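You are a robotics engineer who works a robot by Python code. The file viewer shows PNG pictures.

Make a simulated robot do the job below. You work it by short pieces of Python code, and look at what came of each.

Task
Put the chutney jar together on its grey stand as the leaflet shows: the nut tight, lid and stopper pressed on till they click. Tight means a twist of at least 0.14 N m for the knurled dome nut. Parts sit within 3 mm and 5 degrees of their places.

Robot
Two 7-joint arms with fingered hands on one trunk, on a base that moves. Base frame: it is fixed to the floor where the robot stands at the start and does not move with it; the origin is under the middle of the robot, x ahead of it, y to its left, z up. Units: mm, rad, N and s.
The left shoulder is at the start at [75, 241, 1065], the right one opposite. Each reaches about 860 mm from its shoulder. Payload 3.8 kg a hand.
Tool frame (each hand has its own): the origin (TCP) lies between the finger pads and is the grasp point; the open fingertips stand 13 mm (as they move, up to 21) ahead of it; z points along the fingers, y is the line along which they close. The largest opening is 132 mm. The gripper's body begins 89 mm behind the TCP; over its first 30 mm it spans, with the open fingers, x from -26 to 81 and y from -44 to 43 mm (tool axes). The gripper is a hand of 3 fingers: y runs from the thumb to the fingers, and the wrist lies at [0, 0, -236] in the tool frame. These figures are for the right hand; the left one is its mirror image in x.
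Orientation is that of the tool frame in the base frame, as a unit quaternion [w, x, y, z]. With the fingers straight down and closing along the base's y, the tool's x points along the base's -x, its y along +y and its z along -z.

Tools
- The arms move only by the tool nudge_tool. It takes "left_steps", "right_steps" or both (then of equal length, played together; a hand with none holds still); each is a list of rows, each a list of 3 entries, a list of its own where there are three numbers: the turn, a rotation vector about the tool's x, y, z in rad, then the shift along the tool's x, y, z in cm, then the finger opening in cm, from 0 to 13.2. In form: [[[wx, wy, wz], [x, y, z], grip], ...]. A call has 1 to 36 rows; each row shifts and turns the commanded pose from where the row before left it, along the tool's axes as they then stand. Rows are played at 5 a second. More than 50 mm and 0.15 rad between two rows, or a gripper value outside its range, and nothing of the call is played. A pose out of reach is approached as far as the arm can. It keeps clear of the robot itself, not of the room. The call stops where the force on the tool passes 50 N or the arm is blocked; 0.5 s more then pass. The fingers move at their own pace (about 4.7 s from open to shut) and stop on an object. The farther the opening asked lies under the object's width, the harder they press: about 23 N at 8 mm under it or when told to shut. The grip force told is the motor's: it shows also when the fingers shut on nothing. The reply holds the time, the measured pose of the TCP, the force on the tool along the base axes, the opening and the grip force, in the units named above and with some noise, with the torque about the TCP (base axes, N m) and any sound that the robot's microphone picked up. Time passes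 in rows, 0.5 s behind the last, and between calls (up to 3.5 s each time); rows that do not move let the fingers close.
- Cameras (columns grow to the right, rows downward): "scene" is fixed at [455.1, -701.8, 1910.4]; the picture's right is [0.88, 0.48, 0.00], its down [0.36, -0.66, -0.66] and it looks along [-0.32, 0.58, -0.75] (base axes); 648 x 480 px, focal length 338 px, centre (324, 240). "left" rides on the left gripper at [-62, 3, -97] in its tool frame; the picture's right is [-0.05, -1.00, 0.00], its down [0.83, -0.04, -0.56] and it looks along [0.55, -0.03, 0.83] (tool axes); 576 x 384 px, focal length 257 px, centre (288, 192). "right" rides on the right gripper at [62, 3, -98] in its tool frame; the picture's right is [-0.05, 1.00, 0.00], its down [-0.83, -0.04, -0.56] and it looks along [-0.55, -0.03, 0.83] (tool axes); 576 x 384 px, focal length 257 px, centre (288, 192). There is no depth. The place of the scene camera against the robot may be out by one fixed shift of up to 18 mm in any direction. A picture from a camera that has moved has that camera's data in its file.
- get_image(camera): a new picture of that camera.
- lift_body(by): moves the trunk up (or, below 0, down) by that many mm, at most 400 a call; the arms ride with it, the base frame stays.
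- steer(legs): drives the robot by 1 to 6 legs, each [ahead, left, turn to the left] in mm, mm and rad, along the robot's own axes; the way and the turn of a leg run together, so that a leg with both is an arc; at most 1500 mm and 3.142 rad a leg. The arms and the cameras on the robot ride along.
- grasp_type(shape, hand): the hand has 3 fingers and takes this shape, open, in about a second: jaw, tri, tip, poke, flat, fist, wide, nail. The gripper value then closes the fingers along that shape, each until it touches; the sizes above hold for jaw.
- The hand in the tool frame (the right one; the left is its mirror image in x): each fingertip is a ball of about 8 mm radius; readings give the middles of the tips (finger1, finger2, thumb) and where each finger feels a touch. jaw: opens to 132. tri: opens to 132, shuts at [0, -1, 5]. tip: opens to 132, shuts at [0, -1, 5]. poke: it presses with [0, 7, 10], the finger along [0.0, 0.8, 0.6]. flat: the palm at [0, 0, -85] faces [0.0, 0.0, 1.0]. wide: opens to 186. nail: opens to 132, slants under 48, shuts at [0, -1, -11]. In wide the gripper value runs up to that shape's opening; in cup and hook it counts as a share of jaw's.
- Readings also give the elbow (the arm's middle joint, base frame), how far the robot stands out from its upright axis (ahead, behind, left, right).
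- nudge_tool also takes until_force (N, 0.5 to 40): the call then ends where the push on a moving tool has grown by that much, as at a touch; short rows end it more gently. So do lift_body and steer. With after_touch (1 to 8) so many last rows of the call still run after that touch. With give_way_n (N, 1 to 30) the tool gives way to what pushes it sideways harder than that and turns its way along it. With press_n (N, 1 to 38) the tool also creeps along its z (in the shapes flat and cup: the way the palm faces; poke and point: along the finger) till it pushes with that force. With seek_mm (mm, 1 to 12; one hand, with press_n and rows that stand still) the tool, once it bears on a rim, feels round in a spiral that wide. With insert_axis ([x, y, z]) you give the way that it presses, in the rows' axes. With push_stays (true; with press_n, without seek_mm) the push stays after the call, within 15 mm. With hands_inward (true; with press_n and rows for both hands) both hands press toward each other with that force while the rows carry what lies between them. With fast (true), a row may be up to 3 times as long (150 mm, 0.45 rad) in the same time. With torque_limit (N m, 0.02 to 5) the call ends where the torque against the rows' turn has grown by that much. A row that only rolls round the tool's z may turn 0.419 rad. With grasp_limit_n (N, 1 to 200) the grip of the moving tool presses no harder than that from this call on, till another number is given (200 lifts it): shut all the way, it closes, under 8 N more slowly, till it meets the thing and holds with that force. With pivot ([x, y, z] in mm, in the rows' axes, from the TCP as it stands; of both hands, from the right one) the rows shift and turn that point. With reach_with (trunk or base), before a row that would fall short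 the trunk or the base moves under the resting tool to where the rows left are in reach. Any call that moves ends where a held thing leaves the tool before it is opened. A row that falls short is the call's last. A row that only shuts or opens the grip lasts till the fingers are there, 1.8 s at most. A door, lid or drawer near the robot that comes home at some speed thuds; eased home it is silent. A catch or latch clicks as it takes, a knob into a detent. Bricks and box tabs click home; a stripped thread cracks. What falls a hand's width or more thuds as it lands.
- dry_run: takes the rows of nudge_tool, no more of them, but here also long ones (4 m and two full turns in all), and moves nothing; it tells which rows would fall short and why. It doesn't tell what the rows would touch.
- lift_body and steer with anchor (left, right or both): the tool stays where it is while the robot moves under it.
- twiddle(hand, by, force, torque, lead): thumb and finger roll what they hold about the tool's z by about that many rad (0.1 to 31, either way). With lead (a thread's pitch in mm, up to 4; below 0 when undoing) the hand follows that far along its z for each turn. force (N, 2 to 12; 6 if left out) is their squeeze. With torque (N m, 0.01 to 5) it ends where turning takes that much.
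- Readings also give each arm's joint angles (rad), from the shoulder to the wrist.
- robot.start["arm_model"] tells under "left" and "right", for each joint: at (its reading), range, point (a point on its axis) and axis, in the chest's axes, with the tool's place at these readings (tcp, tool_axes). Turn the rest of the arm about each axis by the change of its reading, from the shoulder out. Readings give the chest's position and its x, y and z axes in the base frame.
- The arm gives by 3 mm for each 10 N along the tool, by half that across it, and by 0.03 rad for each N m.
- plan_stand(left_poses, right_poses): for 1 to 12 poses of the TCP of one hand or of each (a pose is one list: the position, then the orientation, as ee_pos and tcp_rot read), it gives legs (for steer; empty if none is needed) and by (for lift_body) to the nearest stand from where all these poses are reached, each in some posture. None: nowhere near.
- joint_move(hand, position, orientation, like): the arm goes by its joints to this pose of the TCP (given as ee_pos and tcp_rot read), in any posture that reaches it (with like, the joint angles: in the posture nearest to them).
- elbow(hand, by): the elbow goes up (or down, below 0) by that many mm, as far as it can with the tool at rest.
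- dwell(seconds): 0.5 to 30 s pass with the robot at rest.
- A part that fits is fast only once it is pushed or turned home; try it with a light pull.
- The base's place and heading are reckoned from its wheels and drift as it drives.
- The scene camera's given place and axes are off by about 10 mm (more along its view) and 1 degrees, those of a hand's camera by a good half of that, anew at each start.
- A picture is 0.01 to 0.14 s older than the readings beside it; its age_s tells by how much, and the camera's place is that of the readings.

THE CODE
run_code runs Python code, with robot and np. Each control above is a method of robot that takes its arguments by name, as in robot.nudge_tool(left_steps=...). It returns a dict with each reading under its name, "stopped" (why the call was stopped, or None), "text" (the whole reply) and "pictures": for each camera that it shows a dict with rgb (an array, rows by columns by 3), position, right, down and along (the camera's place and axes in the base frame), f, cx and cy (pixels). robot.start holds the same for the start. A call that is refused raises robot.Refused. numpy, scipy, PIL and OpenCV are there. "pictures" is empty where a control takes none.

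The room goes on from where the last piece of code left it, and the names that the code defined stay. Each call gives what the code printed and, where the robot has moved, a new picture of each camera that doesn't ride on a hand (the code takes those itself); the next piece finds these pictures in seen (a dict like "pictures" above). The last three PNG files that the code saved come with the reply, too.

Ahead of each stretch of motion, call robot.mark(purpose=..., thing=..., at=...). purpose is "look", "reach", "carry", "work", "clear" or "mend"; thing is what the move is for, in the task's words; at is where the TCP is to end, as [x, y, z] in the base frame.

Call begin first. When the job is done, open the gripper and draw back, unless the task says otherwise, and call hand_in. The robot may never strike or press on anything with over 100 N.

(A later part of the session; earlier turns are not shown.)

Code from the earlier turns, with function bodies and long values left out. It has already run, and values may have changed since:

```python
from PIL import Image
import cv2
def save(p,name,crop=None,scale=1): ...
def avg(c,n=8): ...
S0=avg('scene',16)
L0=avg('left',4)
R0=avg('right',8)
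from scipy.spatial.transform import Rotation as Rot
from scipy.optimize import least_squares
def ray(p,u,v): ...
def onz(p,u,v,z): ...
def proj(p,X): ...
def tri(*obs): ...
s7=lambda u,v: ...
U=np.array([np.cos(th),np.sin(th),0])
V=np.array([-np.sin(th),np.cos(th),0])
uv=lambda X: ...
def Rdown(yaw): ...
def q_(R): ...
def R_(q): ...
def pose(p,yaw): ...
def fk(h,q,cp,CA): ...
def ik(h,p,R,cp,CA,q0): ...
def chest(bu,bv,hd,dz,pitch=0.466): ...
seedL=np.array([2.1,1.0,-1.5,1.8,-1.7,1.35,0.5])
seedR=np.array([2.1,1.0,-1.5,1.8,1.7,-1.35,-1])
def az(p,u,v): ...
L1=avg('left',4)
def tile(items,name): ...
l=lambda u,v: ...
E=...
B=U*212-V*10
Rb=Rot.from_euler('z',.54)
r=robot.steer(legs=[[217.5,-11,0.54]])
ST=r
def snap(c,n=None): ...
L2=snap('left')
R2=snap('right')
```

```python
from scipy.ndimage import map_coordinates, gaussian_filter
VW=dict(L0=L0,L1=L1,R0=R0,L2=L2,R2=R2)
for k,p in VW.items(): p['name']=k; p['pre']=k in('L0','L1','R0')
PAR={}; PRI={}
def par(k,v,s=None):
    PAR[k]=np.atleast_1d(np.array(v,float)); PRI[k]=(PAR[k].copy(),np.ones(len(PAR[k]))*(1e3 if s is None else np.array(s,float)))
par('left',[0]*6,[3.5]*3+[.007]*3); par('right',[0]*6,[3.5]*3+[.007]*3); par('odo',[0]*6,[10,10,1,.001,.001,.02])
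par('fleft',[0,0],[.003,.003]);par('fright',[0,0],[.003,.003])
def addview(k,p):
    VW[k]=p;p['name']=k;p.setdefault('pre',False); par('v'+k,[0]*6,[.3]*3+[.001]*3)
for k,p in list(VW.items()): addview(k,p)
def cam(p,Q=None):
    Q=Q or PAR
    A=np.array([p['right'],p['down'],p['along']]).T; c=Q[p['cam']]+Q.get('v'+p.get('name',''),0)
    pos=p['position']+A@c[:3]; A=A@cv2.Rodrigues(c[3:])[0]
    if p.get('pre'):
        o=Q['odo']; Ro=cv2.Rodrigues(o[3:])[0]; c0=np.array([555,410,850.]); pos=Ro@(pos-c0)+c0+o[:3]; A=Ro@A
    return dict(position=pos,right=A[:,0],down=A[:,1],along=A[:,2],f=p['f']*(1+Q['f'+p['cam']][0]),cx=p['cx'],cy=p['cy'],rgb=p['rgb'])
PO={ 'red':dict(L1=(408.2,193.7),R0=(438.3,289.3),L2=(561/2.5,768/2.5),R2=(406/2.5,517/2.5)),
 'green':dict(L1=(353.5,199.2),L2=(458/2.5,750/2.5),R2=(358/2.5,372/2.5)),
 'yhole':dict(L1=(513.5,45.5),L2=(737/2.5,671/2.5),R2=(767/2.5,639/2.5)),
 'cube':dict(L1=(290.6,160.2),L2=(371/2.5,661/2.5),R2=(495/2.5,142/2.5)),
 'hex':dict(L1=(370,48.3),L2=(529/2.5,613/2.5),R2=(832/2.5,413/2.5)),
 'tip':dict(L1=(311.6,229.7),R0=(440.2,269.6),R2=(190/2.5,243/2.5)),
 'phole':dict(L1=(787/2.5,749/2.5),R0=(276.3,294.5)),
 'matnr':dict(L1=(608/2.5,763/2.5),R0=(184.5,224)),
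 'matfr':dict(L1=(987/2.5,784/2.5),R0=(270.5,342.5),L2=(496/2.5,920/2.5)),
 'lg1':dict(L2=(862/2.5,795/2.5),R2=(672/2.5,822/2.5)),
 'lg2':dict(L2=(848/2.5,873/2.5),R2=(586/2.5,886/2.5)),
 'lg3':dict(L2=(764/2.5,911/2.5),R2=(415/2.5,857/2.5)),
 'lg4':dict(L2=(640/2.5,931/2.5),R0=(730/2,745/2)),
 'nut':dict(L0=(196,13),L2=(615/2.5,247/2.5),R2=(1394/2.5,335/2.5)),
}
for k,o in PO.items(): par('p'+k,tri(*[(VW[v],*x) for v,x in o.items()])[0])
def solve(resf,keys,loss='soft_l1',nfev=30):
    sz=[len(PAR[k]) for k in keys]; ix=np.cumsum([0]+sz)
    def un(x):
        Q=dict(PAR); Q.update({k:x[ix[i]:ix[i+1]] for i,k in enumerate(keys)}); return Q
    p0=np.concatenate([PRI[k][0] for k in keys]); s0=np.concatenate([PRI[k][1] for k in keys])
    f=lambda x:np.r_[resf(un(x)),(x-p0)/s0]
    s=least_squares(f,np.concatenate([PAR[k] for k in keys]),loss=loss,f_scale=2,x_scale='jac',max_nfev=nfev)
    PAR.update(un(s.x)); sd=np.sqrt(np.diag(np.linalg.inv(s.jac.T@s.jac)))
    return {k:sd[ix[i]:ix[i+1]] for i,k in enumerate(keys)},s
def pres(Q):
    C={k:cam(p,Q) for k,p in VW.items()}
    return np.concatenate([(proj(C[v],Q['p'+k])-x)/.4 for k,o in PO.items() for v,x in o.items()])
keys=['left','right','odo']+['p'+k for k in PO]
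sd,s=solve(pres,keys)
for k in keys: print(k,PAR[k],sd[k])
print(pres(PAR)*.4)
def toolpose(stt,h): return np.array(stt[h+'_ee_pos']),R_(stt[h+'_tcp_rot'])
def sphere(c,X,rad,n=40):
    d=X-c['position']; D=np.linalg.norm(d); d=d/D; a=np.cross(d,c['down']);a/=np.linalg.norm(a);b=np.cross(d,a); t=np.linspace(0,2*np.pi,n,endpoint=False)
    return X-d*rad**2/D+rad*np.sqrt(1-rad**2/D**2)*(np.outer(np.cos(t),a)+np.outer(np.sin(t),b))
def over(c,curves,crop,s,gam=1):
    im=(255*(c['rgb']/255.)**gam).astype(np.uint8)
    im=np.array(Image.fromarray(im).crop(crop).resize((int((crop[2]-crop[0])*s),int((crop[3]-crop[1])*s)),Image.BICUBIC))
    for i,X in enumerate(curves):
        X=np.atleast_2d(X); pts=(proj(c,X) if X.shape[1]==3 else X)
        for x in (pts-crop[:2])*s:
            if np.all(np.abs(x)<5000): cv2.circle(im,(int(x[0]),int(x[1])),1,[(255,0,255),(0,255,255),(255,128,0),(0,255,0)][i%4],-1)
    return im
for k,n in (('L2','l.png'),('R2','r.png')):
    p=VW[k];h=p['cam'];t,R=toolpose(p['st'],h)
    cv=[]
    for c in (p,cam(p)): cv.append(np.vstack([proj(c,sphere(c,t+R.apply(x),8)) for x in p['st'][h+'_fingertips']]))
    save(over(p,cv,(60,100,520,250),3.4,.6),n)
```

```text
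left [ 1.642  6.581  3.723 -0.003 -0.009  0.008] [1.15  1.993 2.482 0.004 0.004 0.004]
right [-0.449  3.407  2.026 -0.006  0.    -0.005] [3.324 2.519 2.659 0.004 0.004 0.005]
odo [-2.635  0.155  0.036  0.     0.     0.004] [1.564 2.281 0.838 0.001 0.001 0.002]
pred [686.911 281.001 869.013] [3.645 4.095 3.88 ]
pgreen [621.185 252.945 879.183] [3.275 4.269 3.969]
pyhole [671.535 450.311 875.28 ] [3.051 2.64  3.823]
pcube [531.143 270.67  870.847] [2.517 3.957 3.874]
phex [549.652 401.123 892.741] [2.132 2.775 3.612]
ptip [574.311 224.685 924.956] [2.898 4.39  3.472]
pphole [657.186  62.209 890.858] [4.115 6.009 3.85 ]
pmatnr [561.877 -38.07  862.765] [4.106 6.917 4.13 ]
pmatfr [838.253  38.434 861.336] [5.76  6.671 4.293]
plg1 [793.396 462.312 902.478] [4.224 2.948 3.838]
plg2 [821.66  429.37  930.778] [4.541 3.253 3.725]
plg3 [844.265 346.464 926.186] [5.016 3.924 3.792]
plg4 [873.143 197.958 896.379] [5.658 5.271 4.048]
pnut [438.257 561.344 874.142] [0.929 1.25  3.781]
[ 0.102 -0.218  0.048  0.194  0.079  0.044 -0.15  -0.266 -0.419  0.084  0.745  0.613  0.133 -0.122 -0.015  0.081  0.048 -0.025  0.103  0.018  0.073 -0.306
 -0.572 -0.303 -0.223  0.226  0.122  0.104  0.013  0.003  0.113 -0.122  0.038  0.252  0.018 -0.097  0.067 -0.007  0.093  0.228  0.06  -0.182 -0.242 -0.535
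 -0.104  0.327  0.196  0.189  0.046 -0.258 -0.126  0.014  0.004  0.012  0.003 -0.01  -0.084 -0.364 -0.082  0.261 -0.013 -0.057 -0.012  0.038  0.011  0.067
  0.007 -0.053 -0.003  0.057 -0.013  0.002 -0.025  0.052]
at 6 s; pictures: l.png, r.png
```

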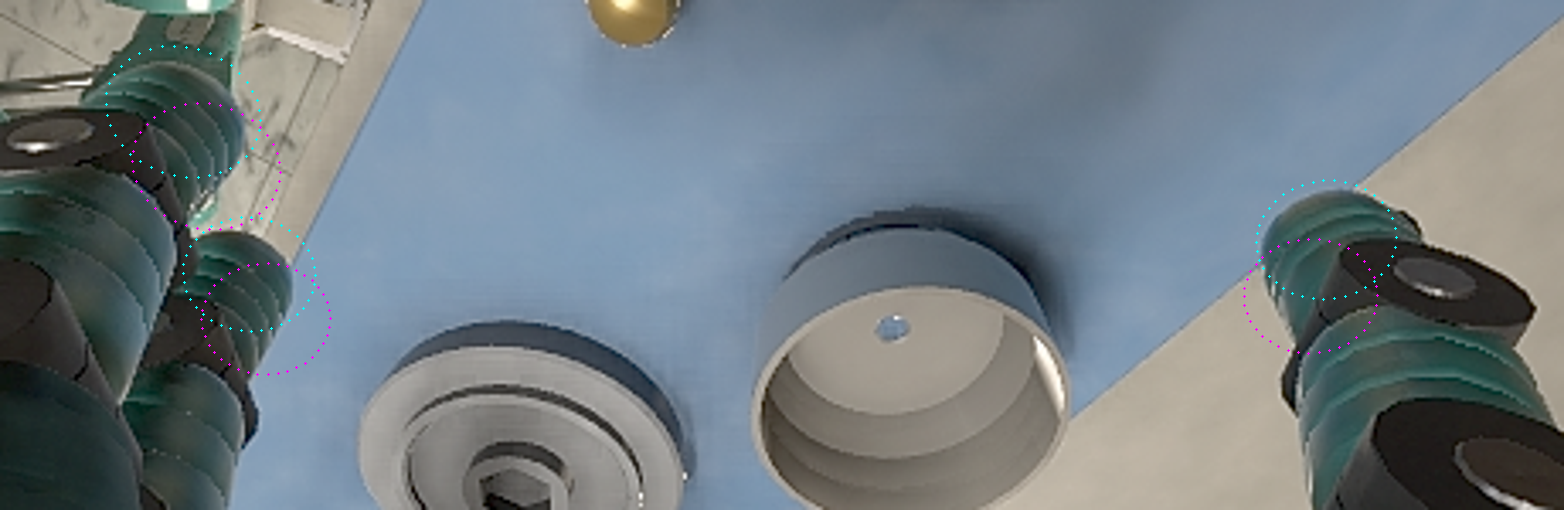

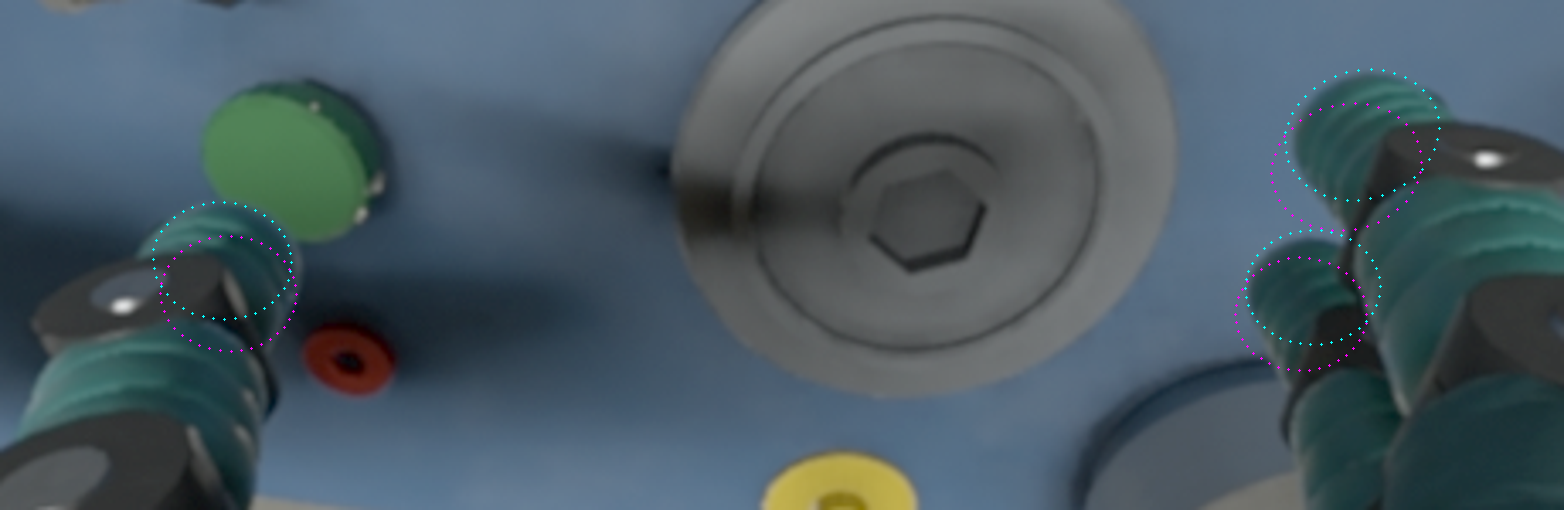

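```python
TS={'left':[([-12,74,5],[(165,62),(200,68),(228,88),(244,125)]),([12,74,5],[(228,232),(265,240),(288,265),(292,295)]),([0,-75,4],[(1335,190),(1295,200),(1268,228),(1261,255)])],
'right':[([0,-75,4],[(225,204),(265,213),(293,240),(303,270)]),([12,74,5],[(1375,73),(1330,85),(1302,110),(1292,145)]),([-12,74,5],[(1312,238),(1275,247),(1252,270),(1246,295)])]}
par('tipr',[7.8],.5)
def tres(Q):
    o=[]
    for h,k in (('left','L2'),('right','R2')):
        p=dict(VW[k]);p['name']='x';c=cam(p,Q);t,R=toolpose(p['st'],h)
        for x,px in TS[h]:
            X=t+R.apply(x)-c['position']
            for u,v in px: o.append((np.linalg.norm(np.cross(X,ray(c,60+u/3.4,100+v/3.4)))-Q['tipr'][0])/1.0)
    return np.array(o)
FE={};EO={}
def circ(c,r,z,t): return np.c_[c[0]+r*np.cos(t),c[1]+r*np.sin(t),np.full(len(t),z)]
def hexa(c,af,ang,z,t):
    k=np.floor(t/(np.pi/3)); f=(t/(np.pi/3)-k-.5)*.75; a=ang+k*np.pi/3; s=af/np.sqrt(3)
    return np.c_[c[0]+af/2*np.cos(a)-f*s*np.sin(a),c[1]+af/2*np.sin(a)+f*s*np.cos(a),np.full(len(t),z)]
def addc(name,obj,r,z):
    par(name,[r,z]); FE[name]=lambda Q,t,name=name,obj=obj:circ(Q[obj],Q[name][0],Q[name][1],t)
TT=(np.arange(60)+.5)*2*np.pi/60
def measure(v,name,w=2.0,side=None,thr=4,t=TT,mask=None,c=None):
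    p=VW[v];c=c or cam(p);X=FE[name](PAR,t);x=proj(c,X);X2=FE[name](PAR,t+1e-4);d=proj(c,X2)-x;d/=np.linalg.norm(d,axis=1)[:,None];n=np.c_[d[:,1],-d[:,0]]
    ok=(x[:,0]>3)&(x[:,0]<573)&(x[:,1]>3)&(x[:,1]<381)
    if side:
        T=(X2-X)[:,:2];N=np.c_[T[:,1],-T[:,0]];N/=np.linalg.norm(N,axis=1)[:,None];e=c['position']-X;f=(N*e[:,:2]).sum(1)/np.linalg.norm(e[:,:2],axis=1)
        ok&=(f>.25) if side=='near' else (f<-.25)
    if mask: ok&=mask(x[:,0],x[:,1])
    s=np.arange(-w-1,w+1.01,.1);pts=x[:,None]+s[None,:,None]*n[:,None]
    if 'sm' not in p: p['sm']=gaussian_filter(p['rgb'].astype(float),(.6,.6,0))
    pr=np.stack([map_coordinates(p['sm'][...,k],[pts[...,1]-.5,pts[...,0]-.5],order=3,mode='nearest') for k in range(3)],-1)
    g=np.linalg.norm(np.gradient(pr,.1,axis=1),axis=-1)[:,10:-10];i=g.argmax(1);gm=g.max(1)
    ok&=(i>0)&(i<g.shape[1]-1)&(gm>thr)
    m=x+s[10:-10][i][:,None]*n
    EO[v,name]=(t[ok],m[ok],n[ok])
def eres(Q,sel=None,sig=.7):
    C={};o=[]
    for (v,name),(t,m,n) in EO.items():
        if sel and not sel(v,name): continue
        if v not in C: C[v]=cam(VW[v],Q)
        if len(t): o.append(((proj(C[v],FE[name](Q,t))-m)*n).sum(1)/sig)
    return np.concatenate(o)
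sd,s=solve(lambda Q:np.r_[pres(Q),tres(Q)],keys+['tipr'])
for k in keys+['tipr']: print(k,PAR[k],sd[k])
# rough sizes
c=cam(L1);c2=cam(L2);cr=cam(R2)
def rz(c,u,v,cen,z): return round(np.linalg.norm(onz(c,u,v,z)[:2]-cen[:2]),1)
def rz2(cen,*obs):
    s=least_squares(lambda x:[np.linalg.norm(onz(c,u,v,x[1])[:2]-cen[:2])-x[0] for c,u,v in obs],[30,880]); return s.x.round(1),s.fun.round(1)
H=PAR['phex']
print('stand rim',rz2(H,(c,737/2.5,110/2.5),(c,1112/2.5,50/2.5),(c,890/2.5,301/2.5),(c2,520/2.5,505/2.5),(c2,550/2.5,678/2.5)))
print('ring out',rz2(H,(c2,520/2.5,540/2.5),(c,779/2.5,110/2.5),(cr,838/2.5,264/2.5),(c,1062/2.5,70/2.5)))
print('ring in',rz2(H,(c2,550/2.5,657/2.5),(c,1053/2.5,80/2.5),(cr,830/2.5,509/2.5),(cr,838/2.5,280/2.5)))
for u,v in [(305,190),(487,212),(531,410),(397,577),(222,558),(168,378)]:
    X=onz(c,335+u/10,10+v/10,H[2])-H; print(np.hypot(X[0],X[1]),np.degrees(np.arctan2(X[1],X[0])))
tile([(R2,(65,50,155,110),9),(L2,(160,188,268,276),7)],'a.png')
save(L2,'b.png',(220,0,440,280),4)
```

```text
left [ 2.621  4.84   4.714 -0.006 -0.012  0.008] [0.804 0.746 0.899 0.002 0.003 0.002]
right [-0.681  3.273  2.243 -0.005 -0.002 -0.007] [0.641 0.733 1.008 0.004 0.003 0.002]
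odo [-2.517 -0.332  1.434 -0.    -0.     0.003] [0.615 0.606 0.722 0.001 0.001 0.002]
pred [687.61  280.039 868.566] [1.336 1.082 1.518]
pgreen [621.909 251.866 878.57 ] [1.376 1.188 1.916]
pyhole [672.436 449.75  874.027] [1.069 0.779 1.457]
pcube [531.649 269.57  869.846] [0.897 0.917 1.625]
phex [550.282 400.686 891.437] [0.679 0.594 1.201]
ptip [574.684 223.885 924.932] [0.908 0.924 1.246]
pphole [657.575  60.71  891.283] [1.634 1.498 1.682]
pmatnr [561.841 -39.847 863.593] [1.86  1.836 2.002]
pmatfr [838.992  36.603 861.794] [2.489 2.308 2.128]
plg1 [794.481 461.914 901.489] [1.649 1.024 1.701]
plg2 [822.767 428.966 930.023] [1.778 1.071 1.698]
plg3 [845.344 345.826 925.776] [2.169 1.219 1.778]
plg4 [874.327 196.632 896.309] [2.438 1.8   1.975]
pnut [438.411 561.297 872.259] [0.482 0.381 1.239]
tipr [7.695] [0.43]
stand rim (array([ 64.2, 882. ]), array([-1.5, -0.8,  0.1,  1.2,  0.9]))
ring out (array([ 47.3, 885.9]), array([-1.1,  1.3,  1. , -1.2]))
ring in (array([ 43.7, 885.3]), array([-1.2, -0.2,  1.8, -0.4]))
14.978253224908382 135.41426037318666
15.095841357696987 75.44564840076436
15.644615211848683 14.549809788809256
16.13349193052443 -43.876634965919294
15.787446932298936 -101.79905443961485
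15.245060521140035 -160.07616170384412
at 6 s; pictures: a.png, b.png
```

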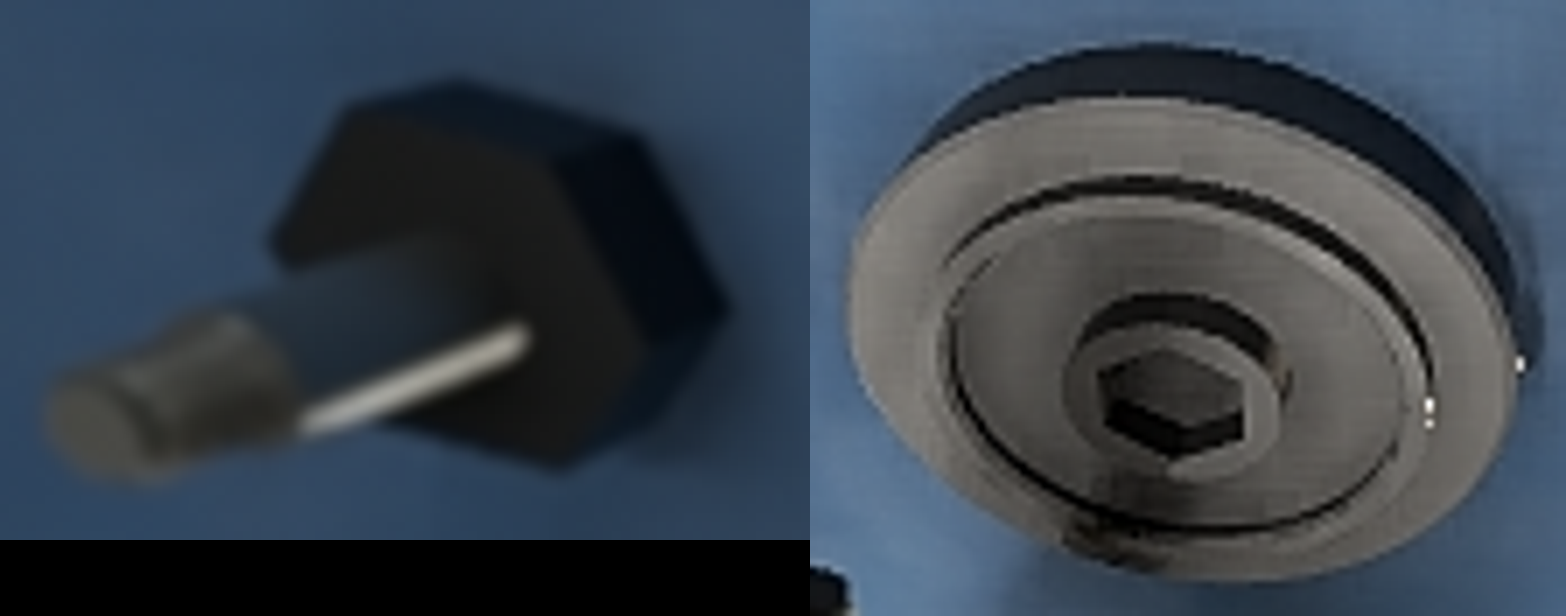

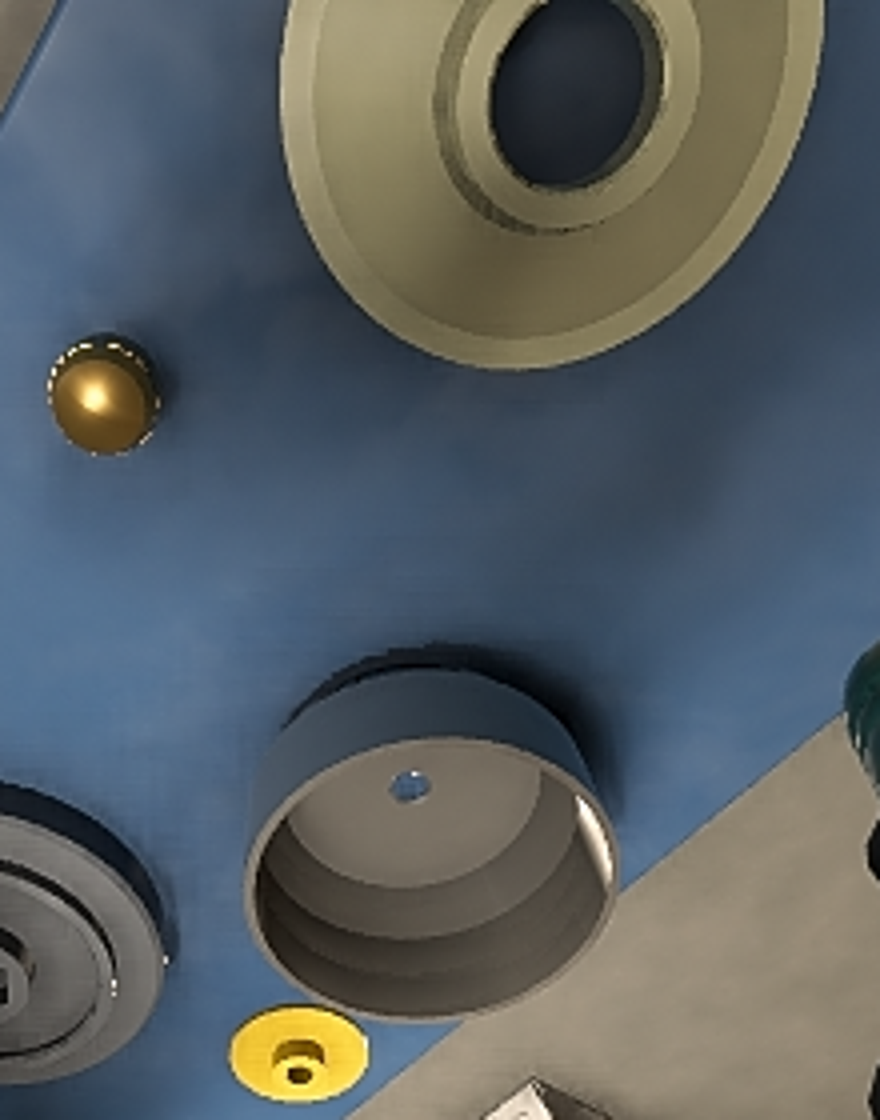

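```python
par('zm',[862.5])
par('stand',H[:2]); addc('st_rim','stand',64.2,882)
FE['st_bot']=lambda Q,t:circ(Q['stand'],Q['st_rim'][0],Q['zm'][0],t)
par('st_hex',[26.8,np.radians(46.6),891.4]); FE['st_hex']=lambda Q,t:hexa(Q['stand'],*Q['st_hex'],t)
par('yel',PAR['pyhole'][:2]); print(rz(c,1350/2.5,70/2.5,PAR['yel'],865.5)); addc('y_rim','yel',26,865.5)
par('red',PAR['pred'][:2]); print(rz(c,275+1299/9,145+420/9,PAR['red'],868)); addc('r_rim','red',12.5,868)
par('grn',PAR['pgreen'][:2]); print(rz(c,275+856/9,145+470/9,PAR['grn'],880)); addc('g_rim','grn',19,880)
T0=PAR['ptip']
for u,v in [(345,108),(548,162),(642,345),(562,470),(268,245)]:
    X=onz(cr,65+u/9,50+v/9,878)-T0; print(np.hypot(X[0],X[1]),np.degrees(np.arctan2(X[1],X[0])))
for u,v in [(455,78),(642,135),(732,310)]:
    X=onz(cr,65+u/9,50+v/9,862.5)-T0; print(np.hypot(X[0],X[1]),np.degrees(np.arctan2(X[1],X[0])))
def circfit(cc,pts,z):
    X=np.array([onz(cc,u,v,z)[:2] for u,v in pts]); s=least_squares(lambda x:np.linalg.norm(X-x[:2],axis=1)-x[2],np.r_[X.mean(0),30]); return s.x,np.abs(s.fun).max()
b4=lambda L:[(220+u/4,v/4) for u,v in L]
print('bowl hole',onz(c2,220+409/4,786/4,864.5))
for z in (905,910,915,920): print(z,circfit(c2,b4([(440,738),(245,885),(620,875),(430,1022)]),z))
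for z in (865,870,875):print('lid',z,circfit(c2,b4([(280,100),(510,368),(826,10),(340,282),(740,240)]),z))
for z in (890,900,910):print('neck',z,circfit(c2,b4([(455,100),(560,228),(701,50)]),z),circfit(c2,b4([(489,100),(567,189),(664,65)]),z))
for z in (900,904):print('pink',z,circfit(cam(R0),[(220+u/8,240+v/8) for u,v in [(95,475),(440,268),(800,490),(460,692)]],z))
```

```text
26.6
13.6
20.3
14.729149916846701 -125.74723723159133
12.800756029859905 165.59141073922834
12.768198624889939 96.25790845963512
15.389899741729321 33.62021624025578
17.191112781473027 -71.22349192465525
14.918631647232388 -127.63110097447664
12.736748312611642 165.21292818052748
13.289401048725528 95.82926347065336
bowl hole [589.656 554.879 864.5  ]
905 (array([600.059, 550.791,  55.076]), np.float64(0.010523562406795861))
910 (array([595.978, 552.654,  53.887]), np.float64(0.010296251299877213))
915 (array([591.896, 554.517,  52.697]), np.float64(0.010068940183089126))
920 (array([587.814, 556.381,  51.507]), np.float64(0.009841629066173141))
lid 865 (array([449.474, 681.31 ,  58.614]), np.float64(0.29220187515273466))
lid 870 (array([448.768, 680.495,  57.535]), np.float64(0.2868202143116463))
lid 875 (array([448.061, 679.68 ,  56.455]), np.float64(0.2814385535260442))
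neck 890 (array([450.189, 681.779,  24.189]), np.float64(5.3290705182007514e-14)) (array([449.859, 681.768,  17.201]), np.float64(9.237055564881302e-14))
neck 900 (array([448.603, 679.964,  23.207]), np.float64(5.3290705182007514e-14)) (array([448.287, 679.954,  16.503]), np.float64(1.0302869668521453e-13))
neck 910 (array([447.018, 678.15 ,  22.226]), np.float64(7.460698725481052e-14)) (array([446.714, 678.14 ,  15.805]), np.float64(1.1191048088221578e-13))
pink 900 (array([661.748,  60.368,  54.822]), np.float64(0.5726692798255186))
pink 904 (array([655.521,  60.985,  53.649]), np.float64(0.560418028840374))
at 6 s; pictures: none, as the robot has not moved
```

```python
par('spin',T0[:2]+[1.3,-1.8]); par('sp_hex',[25.5,np.radians(11.5),878]); FE['sp_hex']=lambda Q,t:hexa(Q['spin'],*Q['sp_hex'],t)
FE['sp_bot']=lambda Q,t:hexa(Q['spin'],*Q['sp_hex'][:2],Q['zm'][0],t)
PAR['y_rim'][0]=26.5;PAR['r_rim'][0]=13.3;PAR['g_rim'][0]=20
par('bowl',[590,555.3]); addc('b_rim','bowl',52.1,917.3)
par('lid',[448.8,680.5]); addc('l_rim','lid',57.5,870)
par('pink',[657.5,60.8]); addc('p_rim','pink',54,902.7)
par('mat',[np.radians(15.5),PAR['pmatnr']@U,PAR['pmatfr']@U])
def matline(Q,t,i):
    a=Q['mat'][0];u=np.array([np.cos(a),np.sin(a),0]);v=np.array([-np.sin(a),np.cos(a),0])
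    return u*Q['mat'][i]+np.outer(-180+t/2/np.pi*800,v)+[0,0,Q['zm'][0]]
FE['m_near']=lambda Q,t:matline(Q,t,1);FE['m_far']=lambda Q,t:matline(Q,t,2)
LM=np.zeros((384,576),np.uint8);RM=LM.copy()
cv2.fillPoly(LM,[np.int32([[0,110],[135,110],[150,190],[150,384],[0,384]]),np.int32([[428,150],[490,150],[576,260],[576,384],[410,384]])],1)
cv2.fillPoly(RM,[np.int32([[100,156],[152,156],[146,280],[165,384],[10,384],[25,250]]),np.int32([[438,118],[490,118],[576,180],[576,384],[418,384],[440,260],[422,180]])],1)
def free(v):
    M=LM if VW[v]['cam']=='left' else RM
    return lambda u,w:M[np.clip(w.astype(int),0,383),np.clip(u.astype(int),0,575)]==0
ML=[('L1','st_rim',None),('L2','st_rim',None),('R2','st_rim',None),('L2','st_bot','near'),('L1','st_hex',None),('L2','st_hex',None),('R2','st_hex',None),
('L1','y_rim',None),('L2','y_rim',None),('R2','y_rim',None),('L1','r_rim',None),('L2','r_rim',None),('R2','r_rim',None),('R0','r_rim',None),
('L1','g_rim',None),('L2','g_rim',None),('R2','g_rim',None),('L1','sp_hex',None),('R2','sp_hex',None),('R0','sp_hex',None),('L1','sp_bot','near'),('R2','sp_bot','near'),('R0','sp_bot','near'),
('L2','b_rim','near'),('R2','b_rim','far'),('L2','l_rim',None),('L0','l_rim',None),('L1','p_rim',None),('R0','p_rim',None),
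('L1','m_far',None),('L2','m_far',None),('R2','m_far',None),('R0','m_far',None),('L1','m_near',None),('L2','m_near',None),('L0','m_near',None),('R2','m_near',None)]
GK=['zm','stand','st_rim','st_hex','yel','y_rim','red','r_rim','grn','g_rim','spin','sp_hex','bowl','b_rim','lid','l_rim','pink','p_rim','mat']
for k in ('hex','green','red'): PO.pop(k,None)
def fitall(ws=(3,2,1.5),extra=[]):
    for w in ws:
        for v,n,sd_ in ML: measure(v,n,w,sd_,mask=None if (v=='R0' and n[:2]=='sp') else free(v))
        ks=['left','right','odo','tipr']+['p'+k for k in PO]+GK+['v'+k for k in VW]+extra
        sd,s=solve(lambda Q:np.r_[pres(Q),tres(Q),eres(Q,sig=1.0)],ks,nfev=8)
    for k in ks: print(k,PAR[k],sd[k])
    print({v+n:(len(EO[v,n][0]),round(float(np.sqrt(np.median(eres(PAR,lambda a,b:(a,b)==(v,n),1)**2))),2)) for v,n in EO if len(EO[v,n][0])})
fitall()
def show(v,name,crop=(0,0,576,384),s=2.5,gam=.8):
    save(over(cam(VW[v]),[FE[n](PAR,EO[a,n][0]) for a,n in EO if a==v and len(EO[a,n][0])],crop,s,gam),name)
show('L1','a.png',(270,0,560,340),4);show('R2','b.png',(50,40,450,320),4);show('L2','c.png',(150,0,450,330),4)
```

```text
left [ 2.611  5.272  4.484 -0.005 -0.011  0.008] [0.587 0.659 0.875 0.002 0.003 0.002]
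right [-0.618  3.107  2.703 -0.005 -0.002 -0.006] [0.576 0.657 0.997 0.002 0.002 0.002]
odo [-2.593 -0.013  1.11   0.001 -0.     0.003] [0.633 0.644 0.566 0.001 0.001 0.002]
tipr [7.684] [0.431]
pyhole [672.815 450.467 873.895] [1.027 0.761 1.37 ]
pcube [531.703 270.031 869.498] [0.877 0.856 1.453]
ptip [574.914 224.065 924.16 ] [0.92  0.876 1.141]
pphole [658.113  60.894 890.264] [1.56  1.438 1.397]
pmatnr [562.245 -39.588 862.335] [1.716 1.801 1.72 ]
pmatfr [839.621  36.781 860.773] [2.172 2.035 1.566]
plg1 [794.539 462.054 901.197] [1.483 1.01  1.401]
plg2 [822.801 429.071 929.688] [1.591 1.056 1.376]
plg3 [845.4   345.944 925.307] [1.884 1.171 1.425]
plg4 [874.484 196.759 895.66 ] [2.081 1.612 1.445]
pnut [438.595 561.46  872.136] [0.482 0.489 1.218]
zm [864.484] [1.141]
stand [550.641 400.793] [0.627 0.573]
st_rim [ 64.571 880.757] [0.186 1.087]
st_hex [ 26.913   0.812 891.941] [0.163 0.022 1.072]
yel [672.145 450.253] [0.842 0.72 ]
y_rim [ 27.223 866.033] [0.121 1.195]
red [687.923 280.476] [1.086 0.952]
r_rim [ 12.913 868.428] [0.121 1.211]
grn [619.86  254.794] [0.994 0.917]
g_rim [ 20.099 883.109] [0.127 1.223]
spin [575.275 224.078] [0.916 0.884]
sp_hex [ 25.932   0.21  880.263] [0.176 0.021 1.129]
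bowl [588.984 557.143] [1.065 0.758]
b_rim [ 50.673 917.926] [0.374 1.603]
lid [448.859 680.279] [0.6   0.718]
l_rim [ 57.301 871.955] [0.401 1.792]
pink [657.923  60.739] [1.387 1.358]
p_rim [ 53.659 901.51 ] [0.255 1.236]
mat [  0.281 530.079 811.67 ] [0.003 1.123 1.419]
vL0 [-0.076  0.038  0.001 -0.    -0.     0.   ] [0.297 0.295 0.297 0.001 0.001 0.001]
vL1 [ 0.024  0.099 -0.194 -0.     0.    -0.   ] [0.283 0.286 0.303 0.001 0.001 0.001]
vR0 [-0.102 -0.058  0.134 -0.     0.     0.   ] [0.295 0.283 0.3   0.001 0.001 0.001]
vL2 [-0.083  0.077  0.097 -0.    -0.    -0.   ] [0.292 0.284 0.291 0.001 0.001 0.001]
vR2 [ 0.144 -0.005  0.057  0.    -0.    -0.   ] [0.298 0.281 0.288 0.001 0.001 0.001]
{'L1st_rim': (32, 0.55), 'L2st_rim': (59, 0.42), 'R2st_rim': (55, 0.46), 'L2st_bot': (20, 0.11), 'L1st_hex': (60, 0.1), 'L2st_hex': (60, 0.09), 'R2st_hex': (55, 0.18), 'L1y_rim': (60, 0.14), 'L2y_rim': (60, 0.11), 'R2y_rim': (60, 0.26), 'L1r_rim': (60, 0.11), 'L2r_rim': (54, 0.32), 'R2r_rim': (52, 0.12), 'R0r_rim': (23, 0.09), 'L1g_rim': (60, 0.24), 'L2g_rim': (60, 0.2), 'R2g_rim': (42, 0.2), 'L1sp_hex': (50, 0.22), 'R2sp_hex': (45, 0.1), 'R0sp_hex': (57, 0.11), 'L1sp_bot': (20, 0.14), 'R2sp_bot': (30, 0.16), 'R0sp_bot': (20, 0.19), 'L2b_rim': (20, 0.29), 'R2b_rim': (9, 0.2), 'L2l_rim': (34, 0.1), 'L0l_rim': (27, 0.11), 'L1p_rim': (60, 0.18), 'R0p_rim': (60, 0.2), 'L1m_far': (9, 0.65), 'L2m_far': (34, 0.29), 'R2m_far': (9, 0.52), 'R0m_far': (19, 0.47), 'L1m_near': (25, 0.28), 'L0m_near': (4, 0.24)}
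at 6 s; pictures: a.png, b.png, c.png
```

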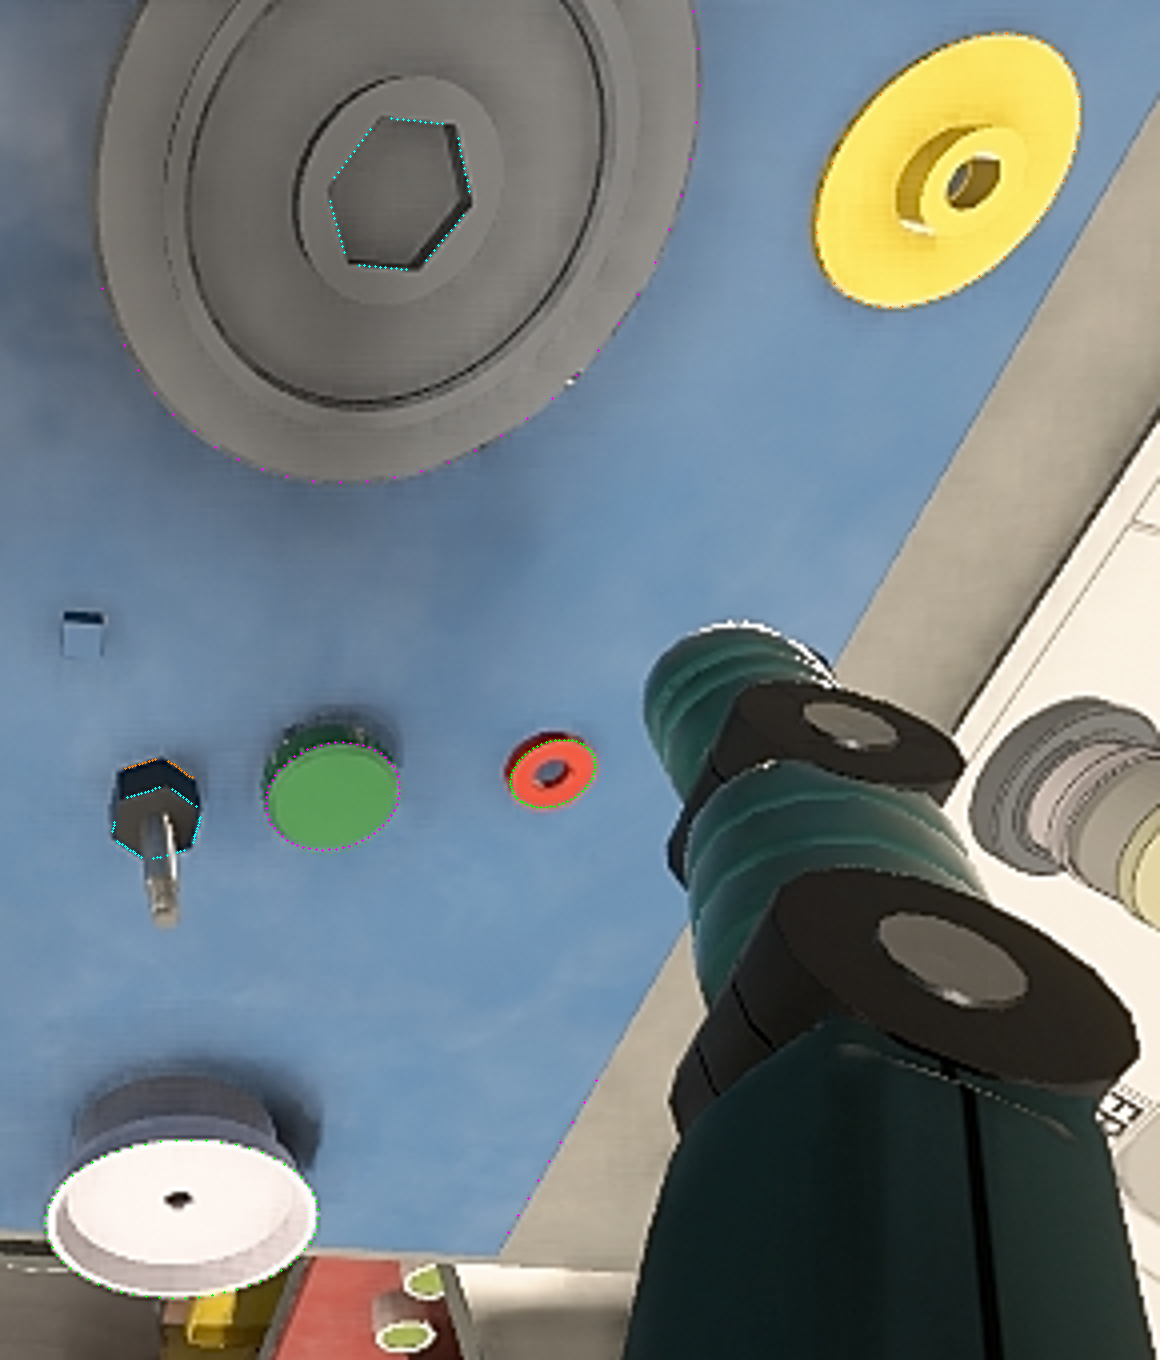

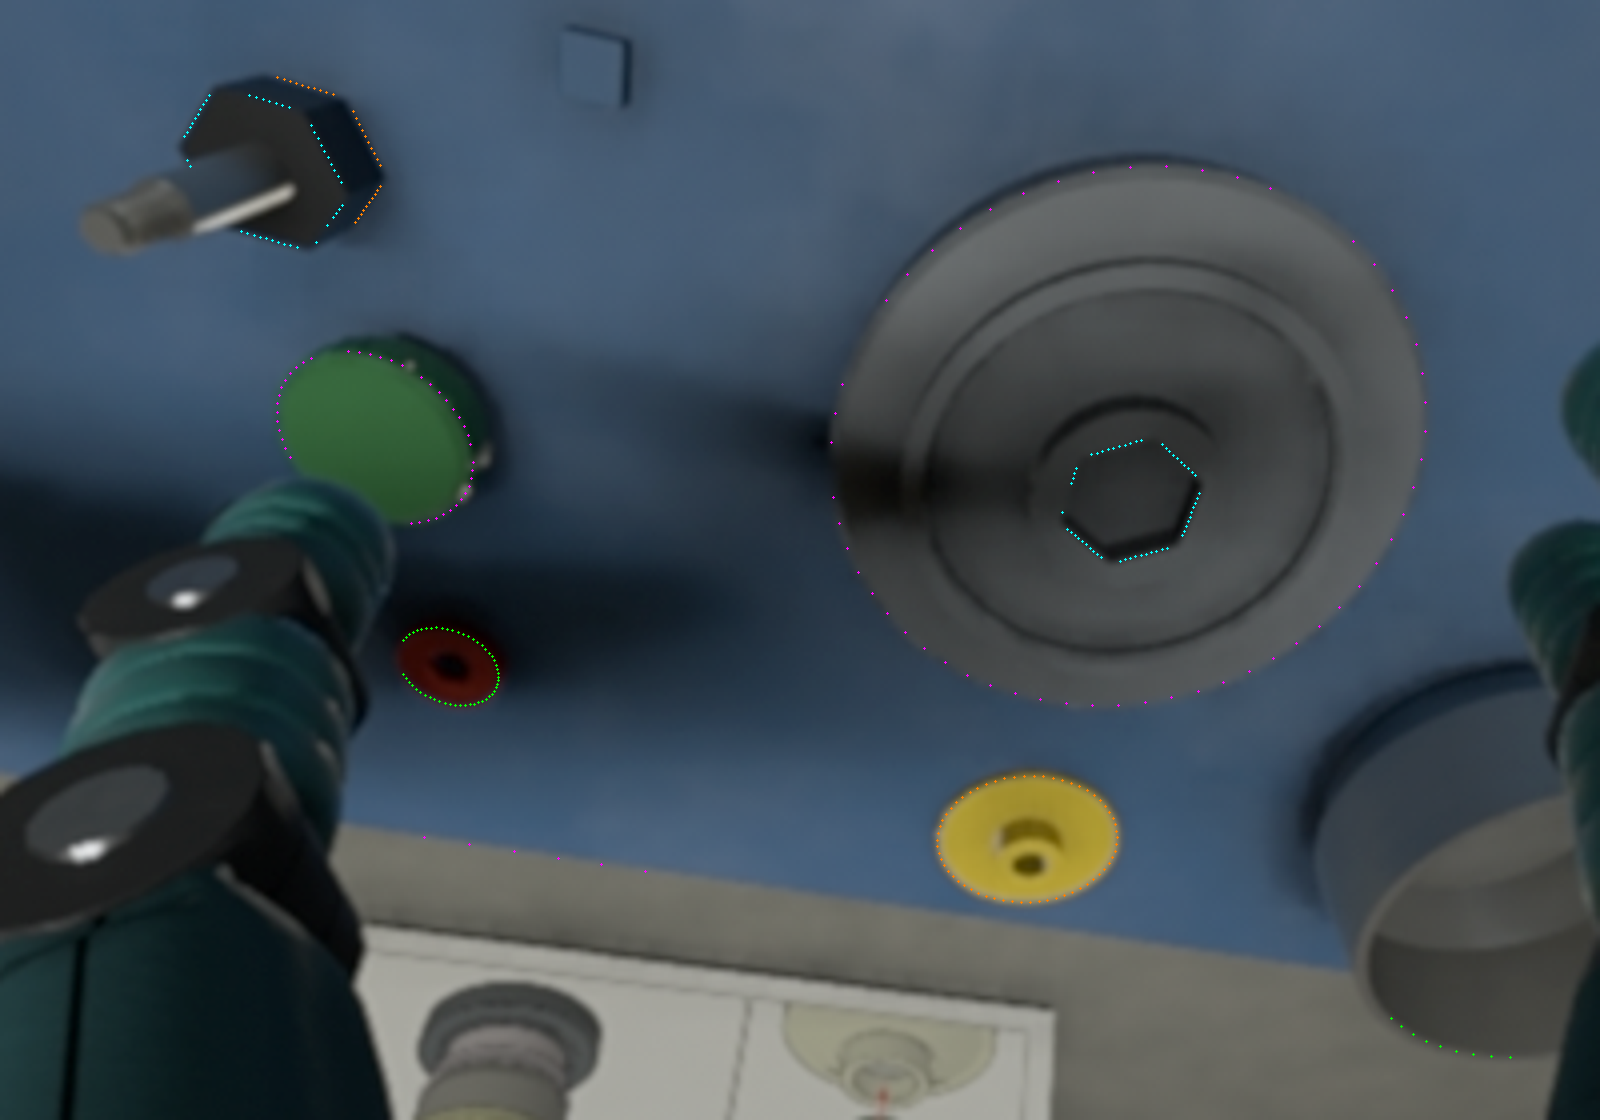

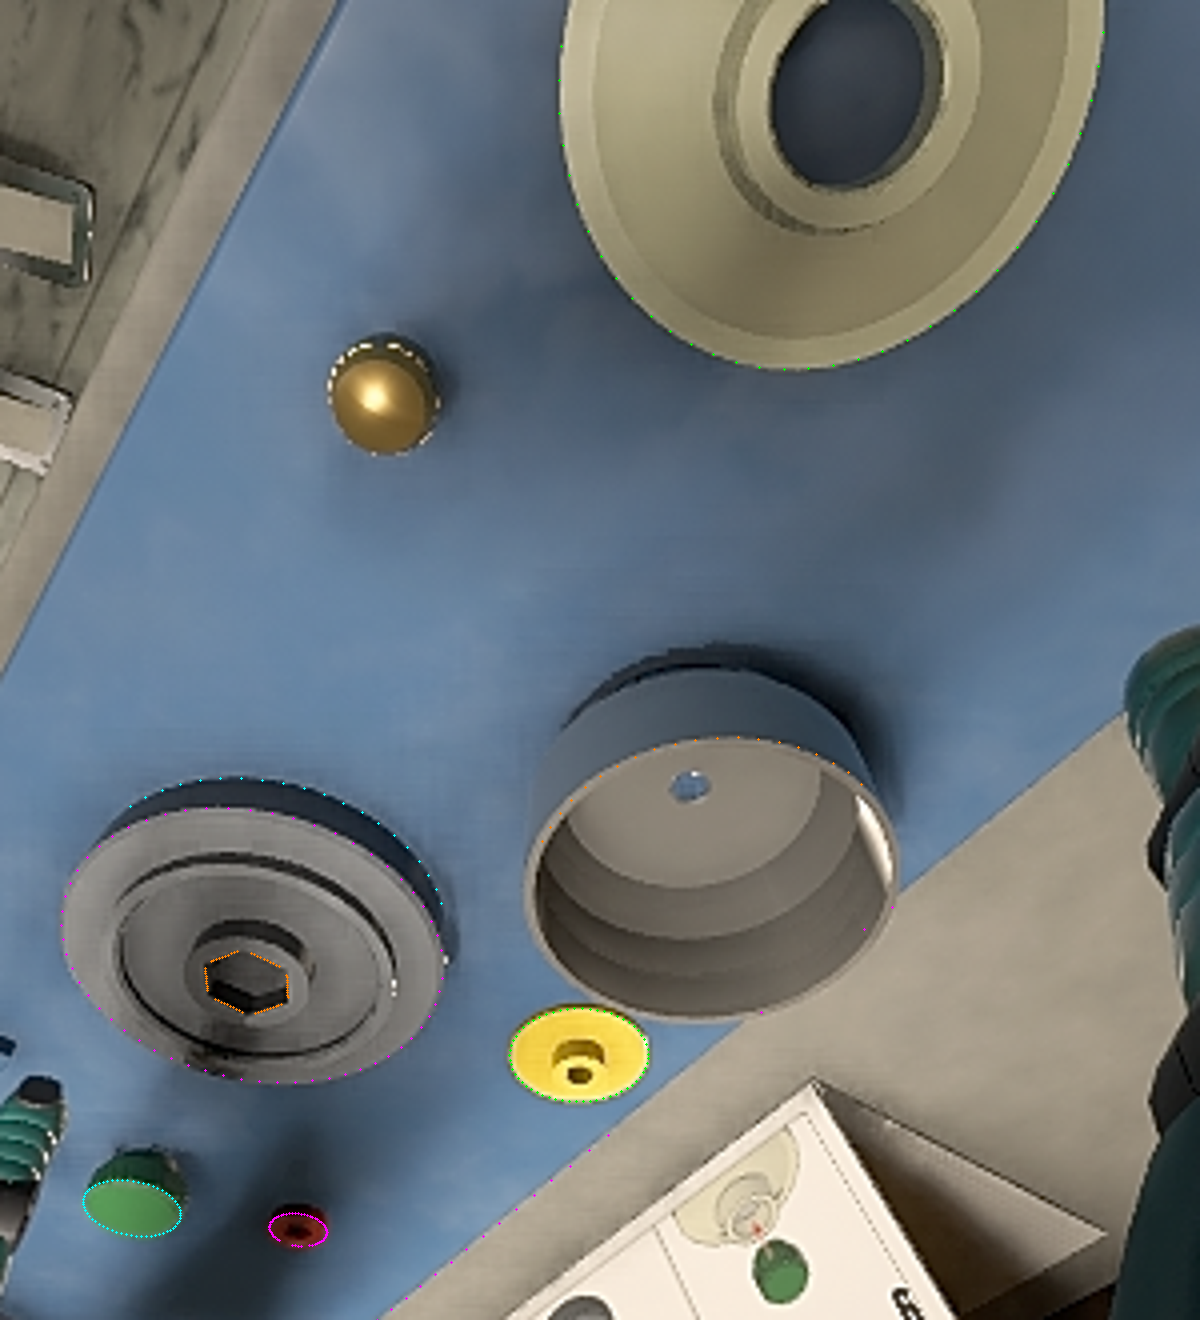

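```python
from scipy.spatial.transform import Slerp
def brief(r,h):
    p,R=toolpose(r,h); e=(R*Rdown(0).inv()).as_euler('zyx',degrees=True)
    print('t',r['time_s'],h,p,'yaw/tilt',e.round(2),'F',r[h+'_contact_force'],'T',r[h+'_ft_torque'],'w',r[h+'_width'],'gf',r[h+'_grasp_force'],'tips',r[h+'_fingertips'],'stopped:',r['stopped'])
    known=set(robot.start.keys())
    ex={k:v for k,v in r.items() if k not in known}
    if ex: print('   ',ex)
    for ln in r['text'].split('\n'):
        if ln.split(':')[0] not in r: print('   #',ln)
def rows(h,wps,yaw=None,grip=None,v=42,rad=35,Rg=None,acc=14,rs=(0,1),grips=None):
    p0,R0_=toolpose(ST,h); R1=Rg if Rg is not None else (Rdown(np.radians(yaw)) if yaw is not None else R0_)
    W=[p0]+[np.array(w,float) for w in wps]; pts=[W[0]]
    for i in range(1,len(W)-1):
        a,b,c=W[i-1:i+2]; la,lc=np.linalg.norm(a-b),np.linalg.norm(c-b); ra=min(rad,la*.5);rc=min(rad,lc*.5)
        A=b+(a-b)/la*ra;C=b+(c-b)/lc*rc
        pts+=[(1-t)**2*A+2*t*(1-t)*b+t*t*C for t in np.linspace(0,1,12)]
    pts.append(W[-1]);pts=np.array(pts);s=np.r_[0,np.cumsum(np.linalg.norm(np.diff(pts,axis=0),axis=1)+1e-9)];L=s[-1]
    dR=(R0_.inv()*R1).as_rotvec()
    for n in range(1,37):
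        st_=np.minimum(np.minimum(np.arange(1,n+1)-.4,np.arange(n,0,-1)-.4)*acc,v)
        f=np.r_[0,np.cumsum(st_)]/st_.sum(); fr=np.clip((f-rs[0])/(rs[1]-rs[0]),0,1)
        if st_.sum()>=L and np.diff(fr).max()*np.linalg.norm(dR)<.145: break
    else: raise Exception('too long')
    Pn=np.stack([np.interp(f*L,s,pts[:,k]) for k in range(3)],1); Rn=[R0_*Rot.from_rotvec(dR*x) for x in fr]
    g=GR[h] if grip is None else grip
    return [[(Rn[i].inv()*Rn[i+1]).as_rotvec().tolist(),(Rn[i].inv().apply(Pn[i+1]-Pn[i])/10).tolist(),float((grips(f[i]) if grips else g)/10)] for i in range(n)]
GR=dict(left=132,right=132)
def play(h,rw,**kw):
    global ST
    r=robot.nudge_tool(**{h+'_steps':rw},**kw); ST=r; GR[h]=rw[-1][2]*10; brief(r,h); return r
def still(g,n=1): return [[[0,0,0],[0,0,0],g/10]]*n
def mark(pu,th,at): robot.mark(purpose=pu,thing=th,at=[float(a) for a in at])
sp=PAR['spin']
mark('reach','spindle',[*sp,902])
ST=robot.grasp_type(shape='tri',hand='right'); brief(ST,'right')
rw=rows('right',[[*sp,955]],yaw=32,grip=34,v=18,acc=5); print(len(rw))
print(robot.dry_run(right_steps=rw)['text'])
r=play('right',rw); print(uv(np.array(r['right_elbow'])))
```

```text
t 6.8 right [528.3 345.9 987.6] yaw/tilt [31.58  0.03  0.11] F [-0.1, -0.5, 0.5] T [0.01, 0.01, -0.03] w 131.7 gf 0.0 tips [[11.2, 73.9, 4.8], [-11.5, 74.6, 5.0], [0.2, -75.4, 4.2]] stopped: None
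11
every row is in reach
right fingertips at the last pose, as now bent (base frame): [[525.0, 280.0, 950.0], [546.0, 293.0, 950.0], [614.0, 160.0, 951.0]]
t 9.5 right [574.9 224.9 955.5] yaw/tilt [32.05 -0.05  0.25] F [0.5, -0.4, -0.8] T [-0.02, -0.03, 0.02] w 33.8 gf 0.0 tips [[11.9, 23.6, 4.7], [-12.4, 24.8, 5.3], [0.1, -26.9, 4.0]] stopped: None
    {"right joints allow a turn about the tool's z of": [3.316, -2.967]}
[ 680. -226. 1149.]
at 9 s; pictures: scene
```

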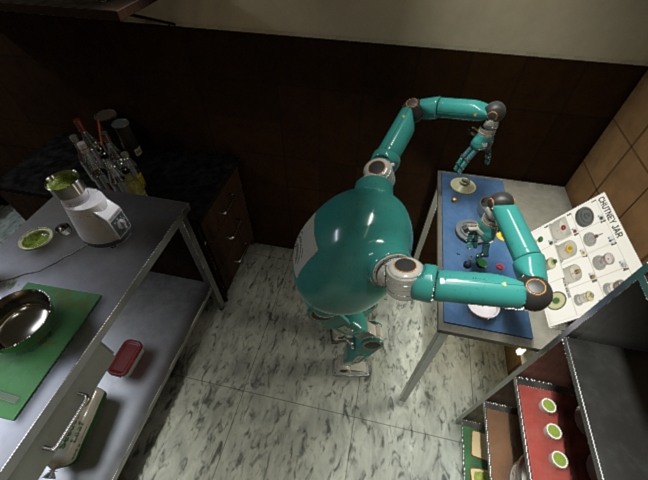

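```python
R3=snap('right');addview('R3',R3);L3=snap('left')
save(over(cam(R3),[FE[n](PAR,TT) for n in ('sp_hex','sp_bot','g_rim','r_rim','p_rim','st_rim')],(0,0,576,384),2.6,.7),'r.png')
save(over(cam(R3),[FE[n](PAR,TT) for n in ('sp_hex','g_rim','r_rim')],(230,70,350,250),7,.6),'a.png')
save(L3,'l.png',(120,200,320,384),5)
```

```text
at 9 s; pictures: r.png, a.png, l.png
```

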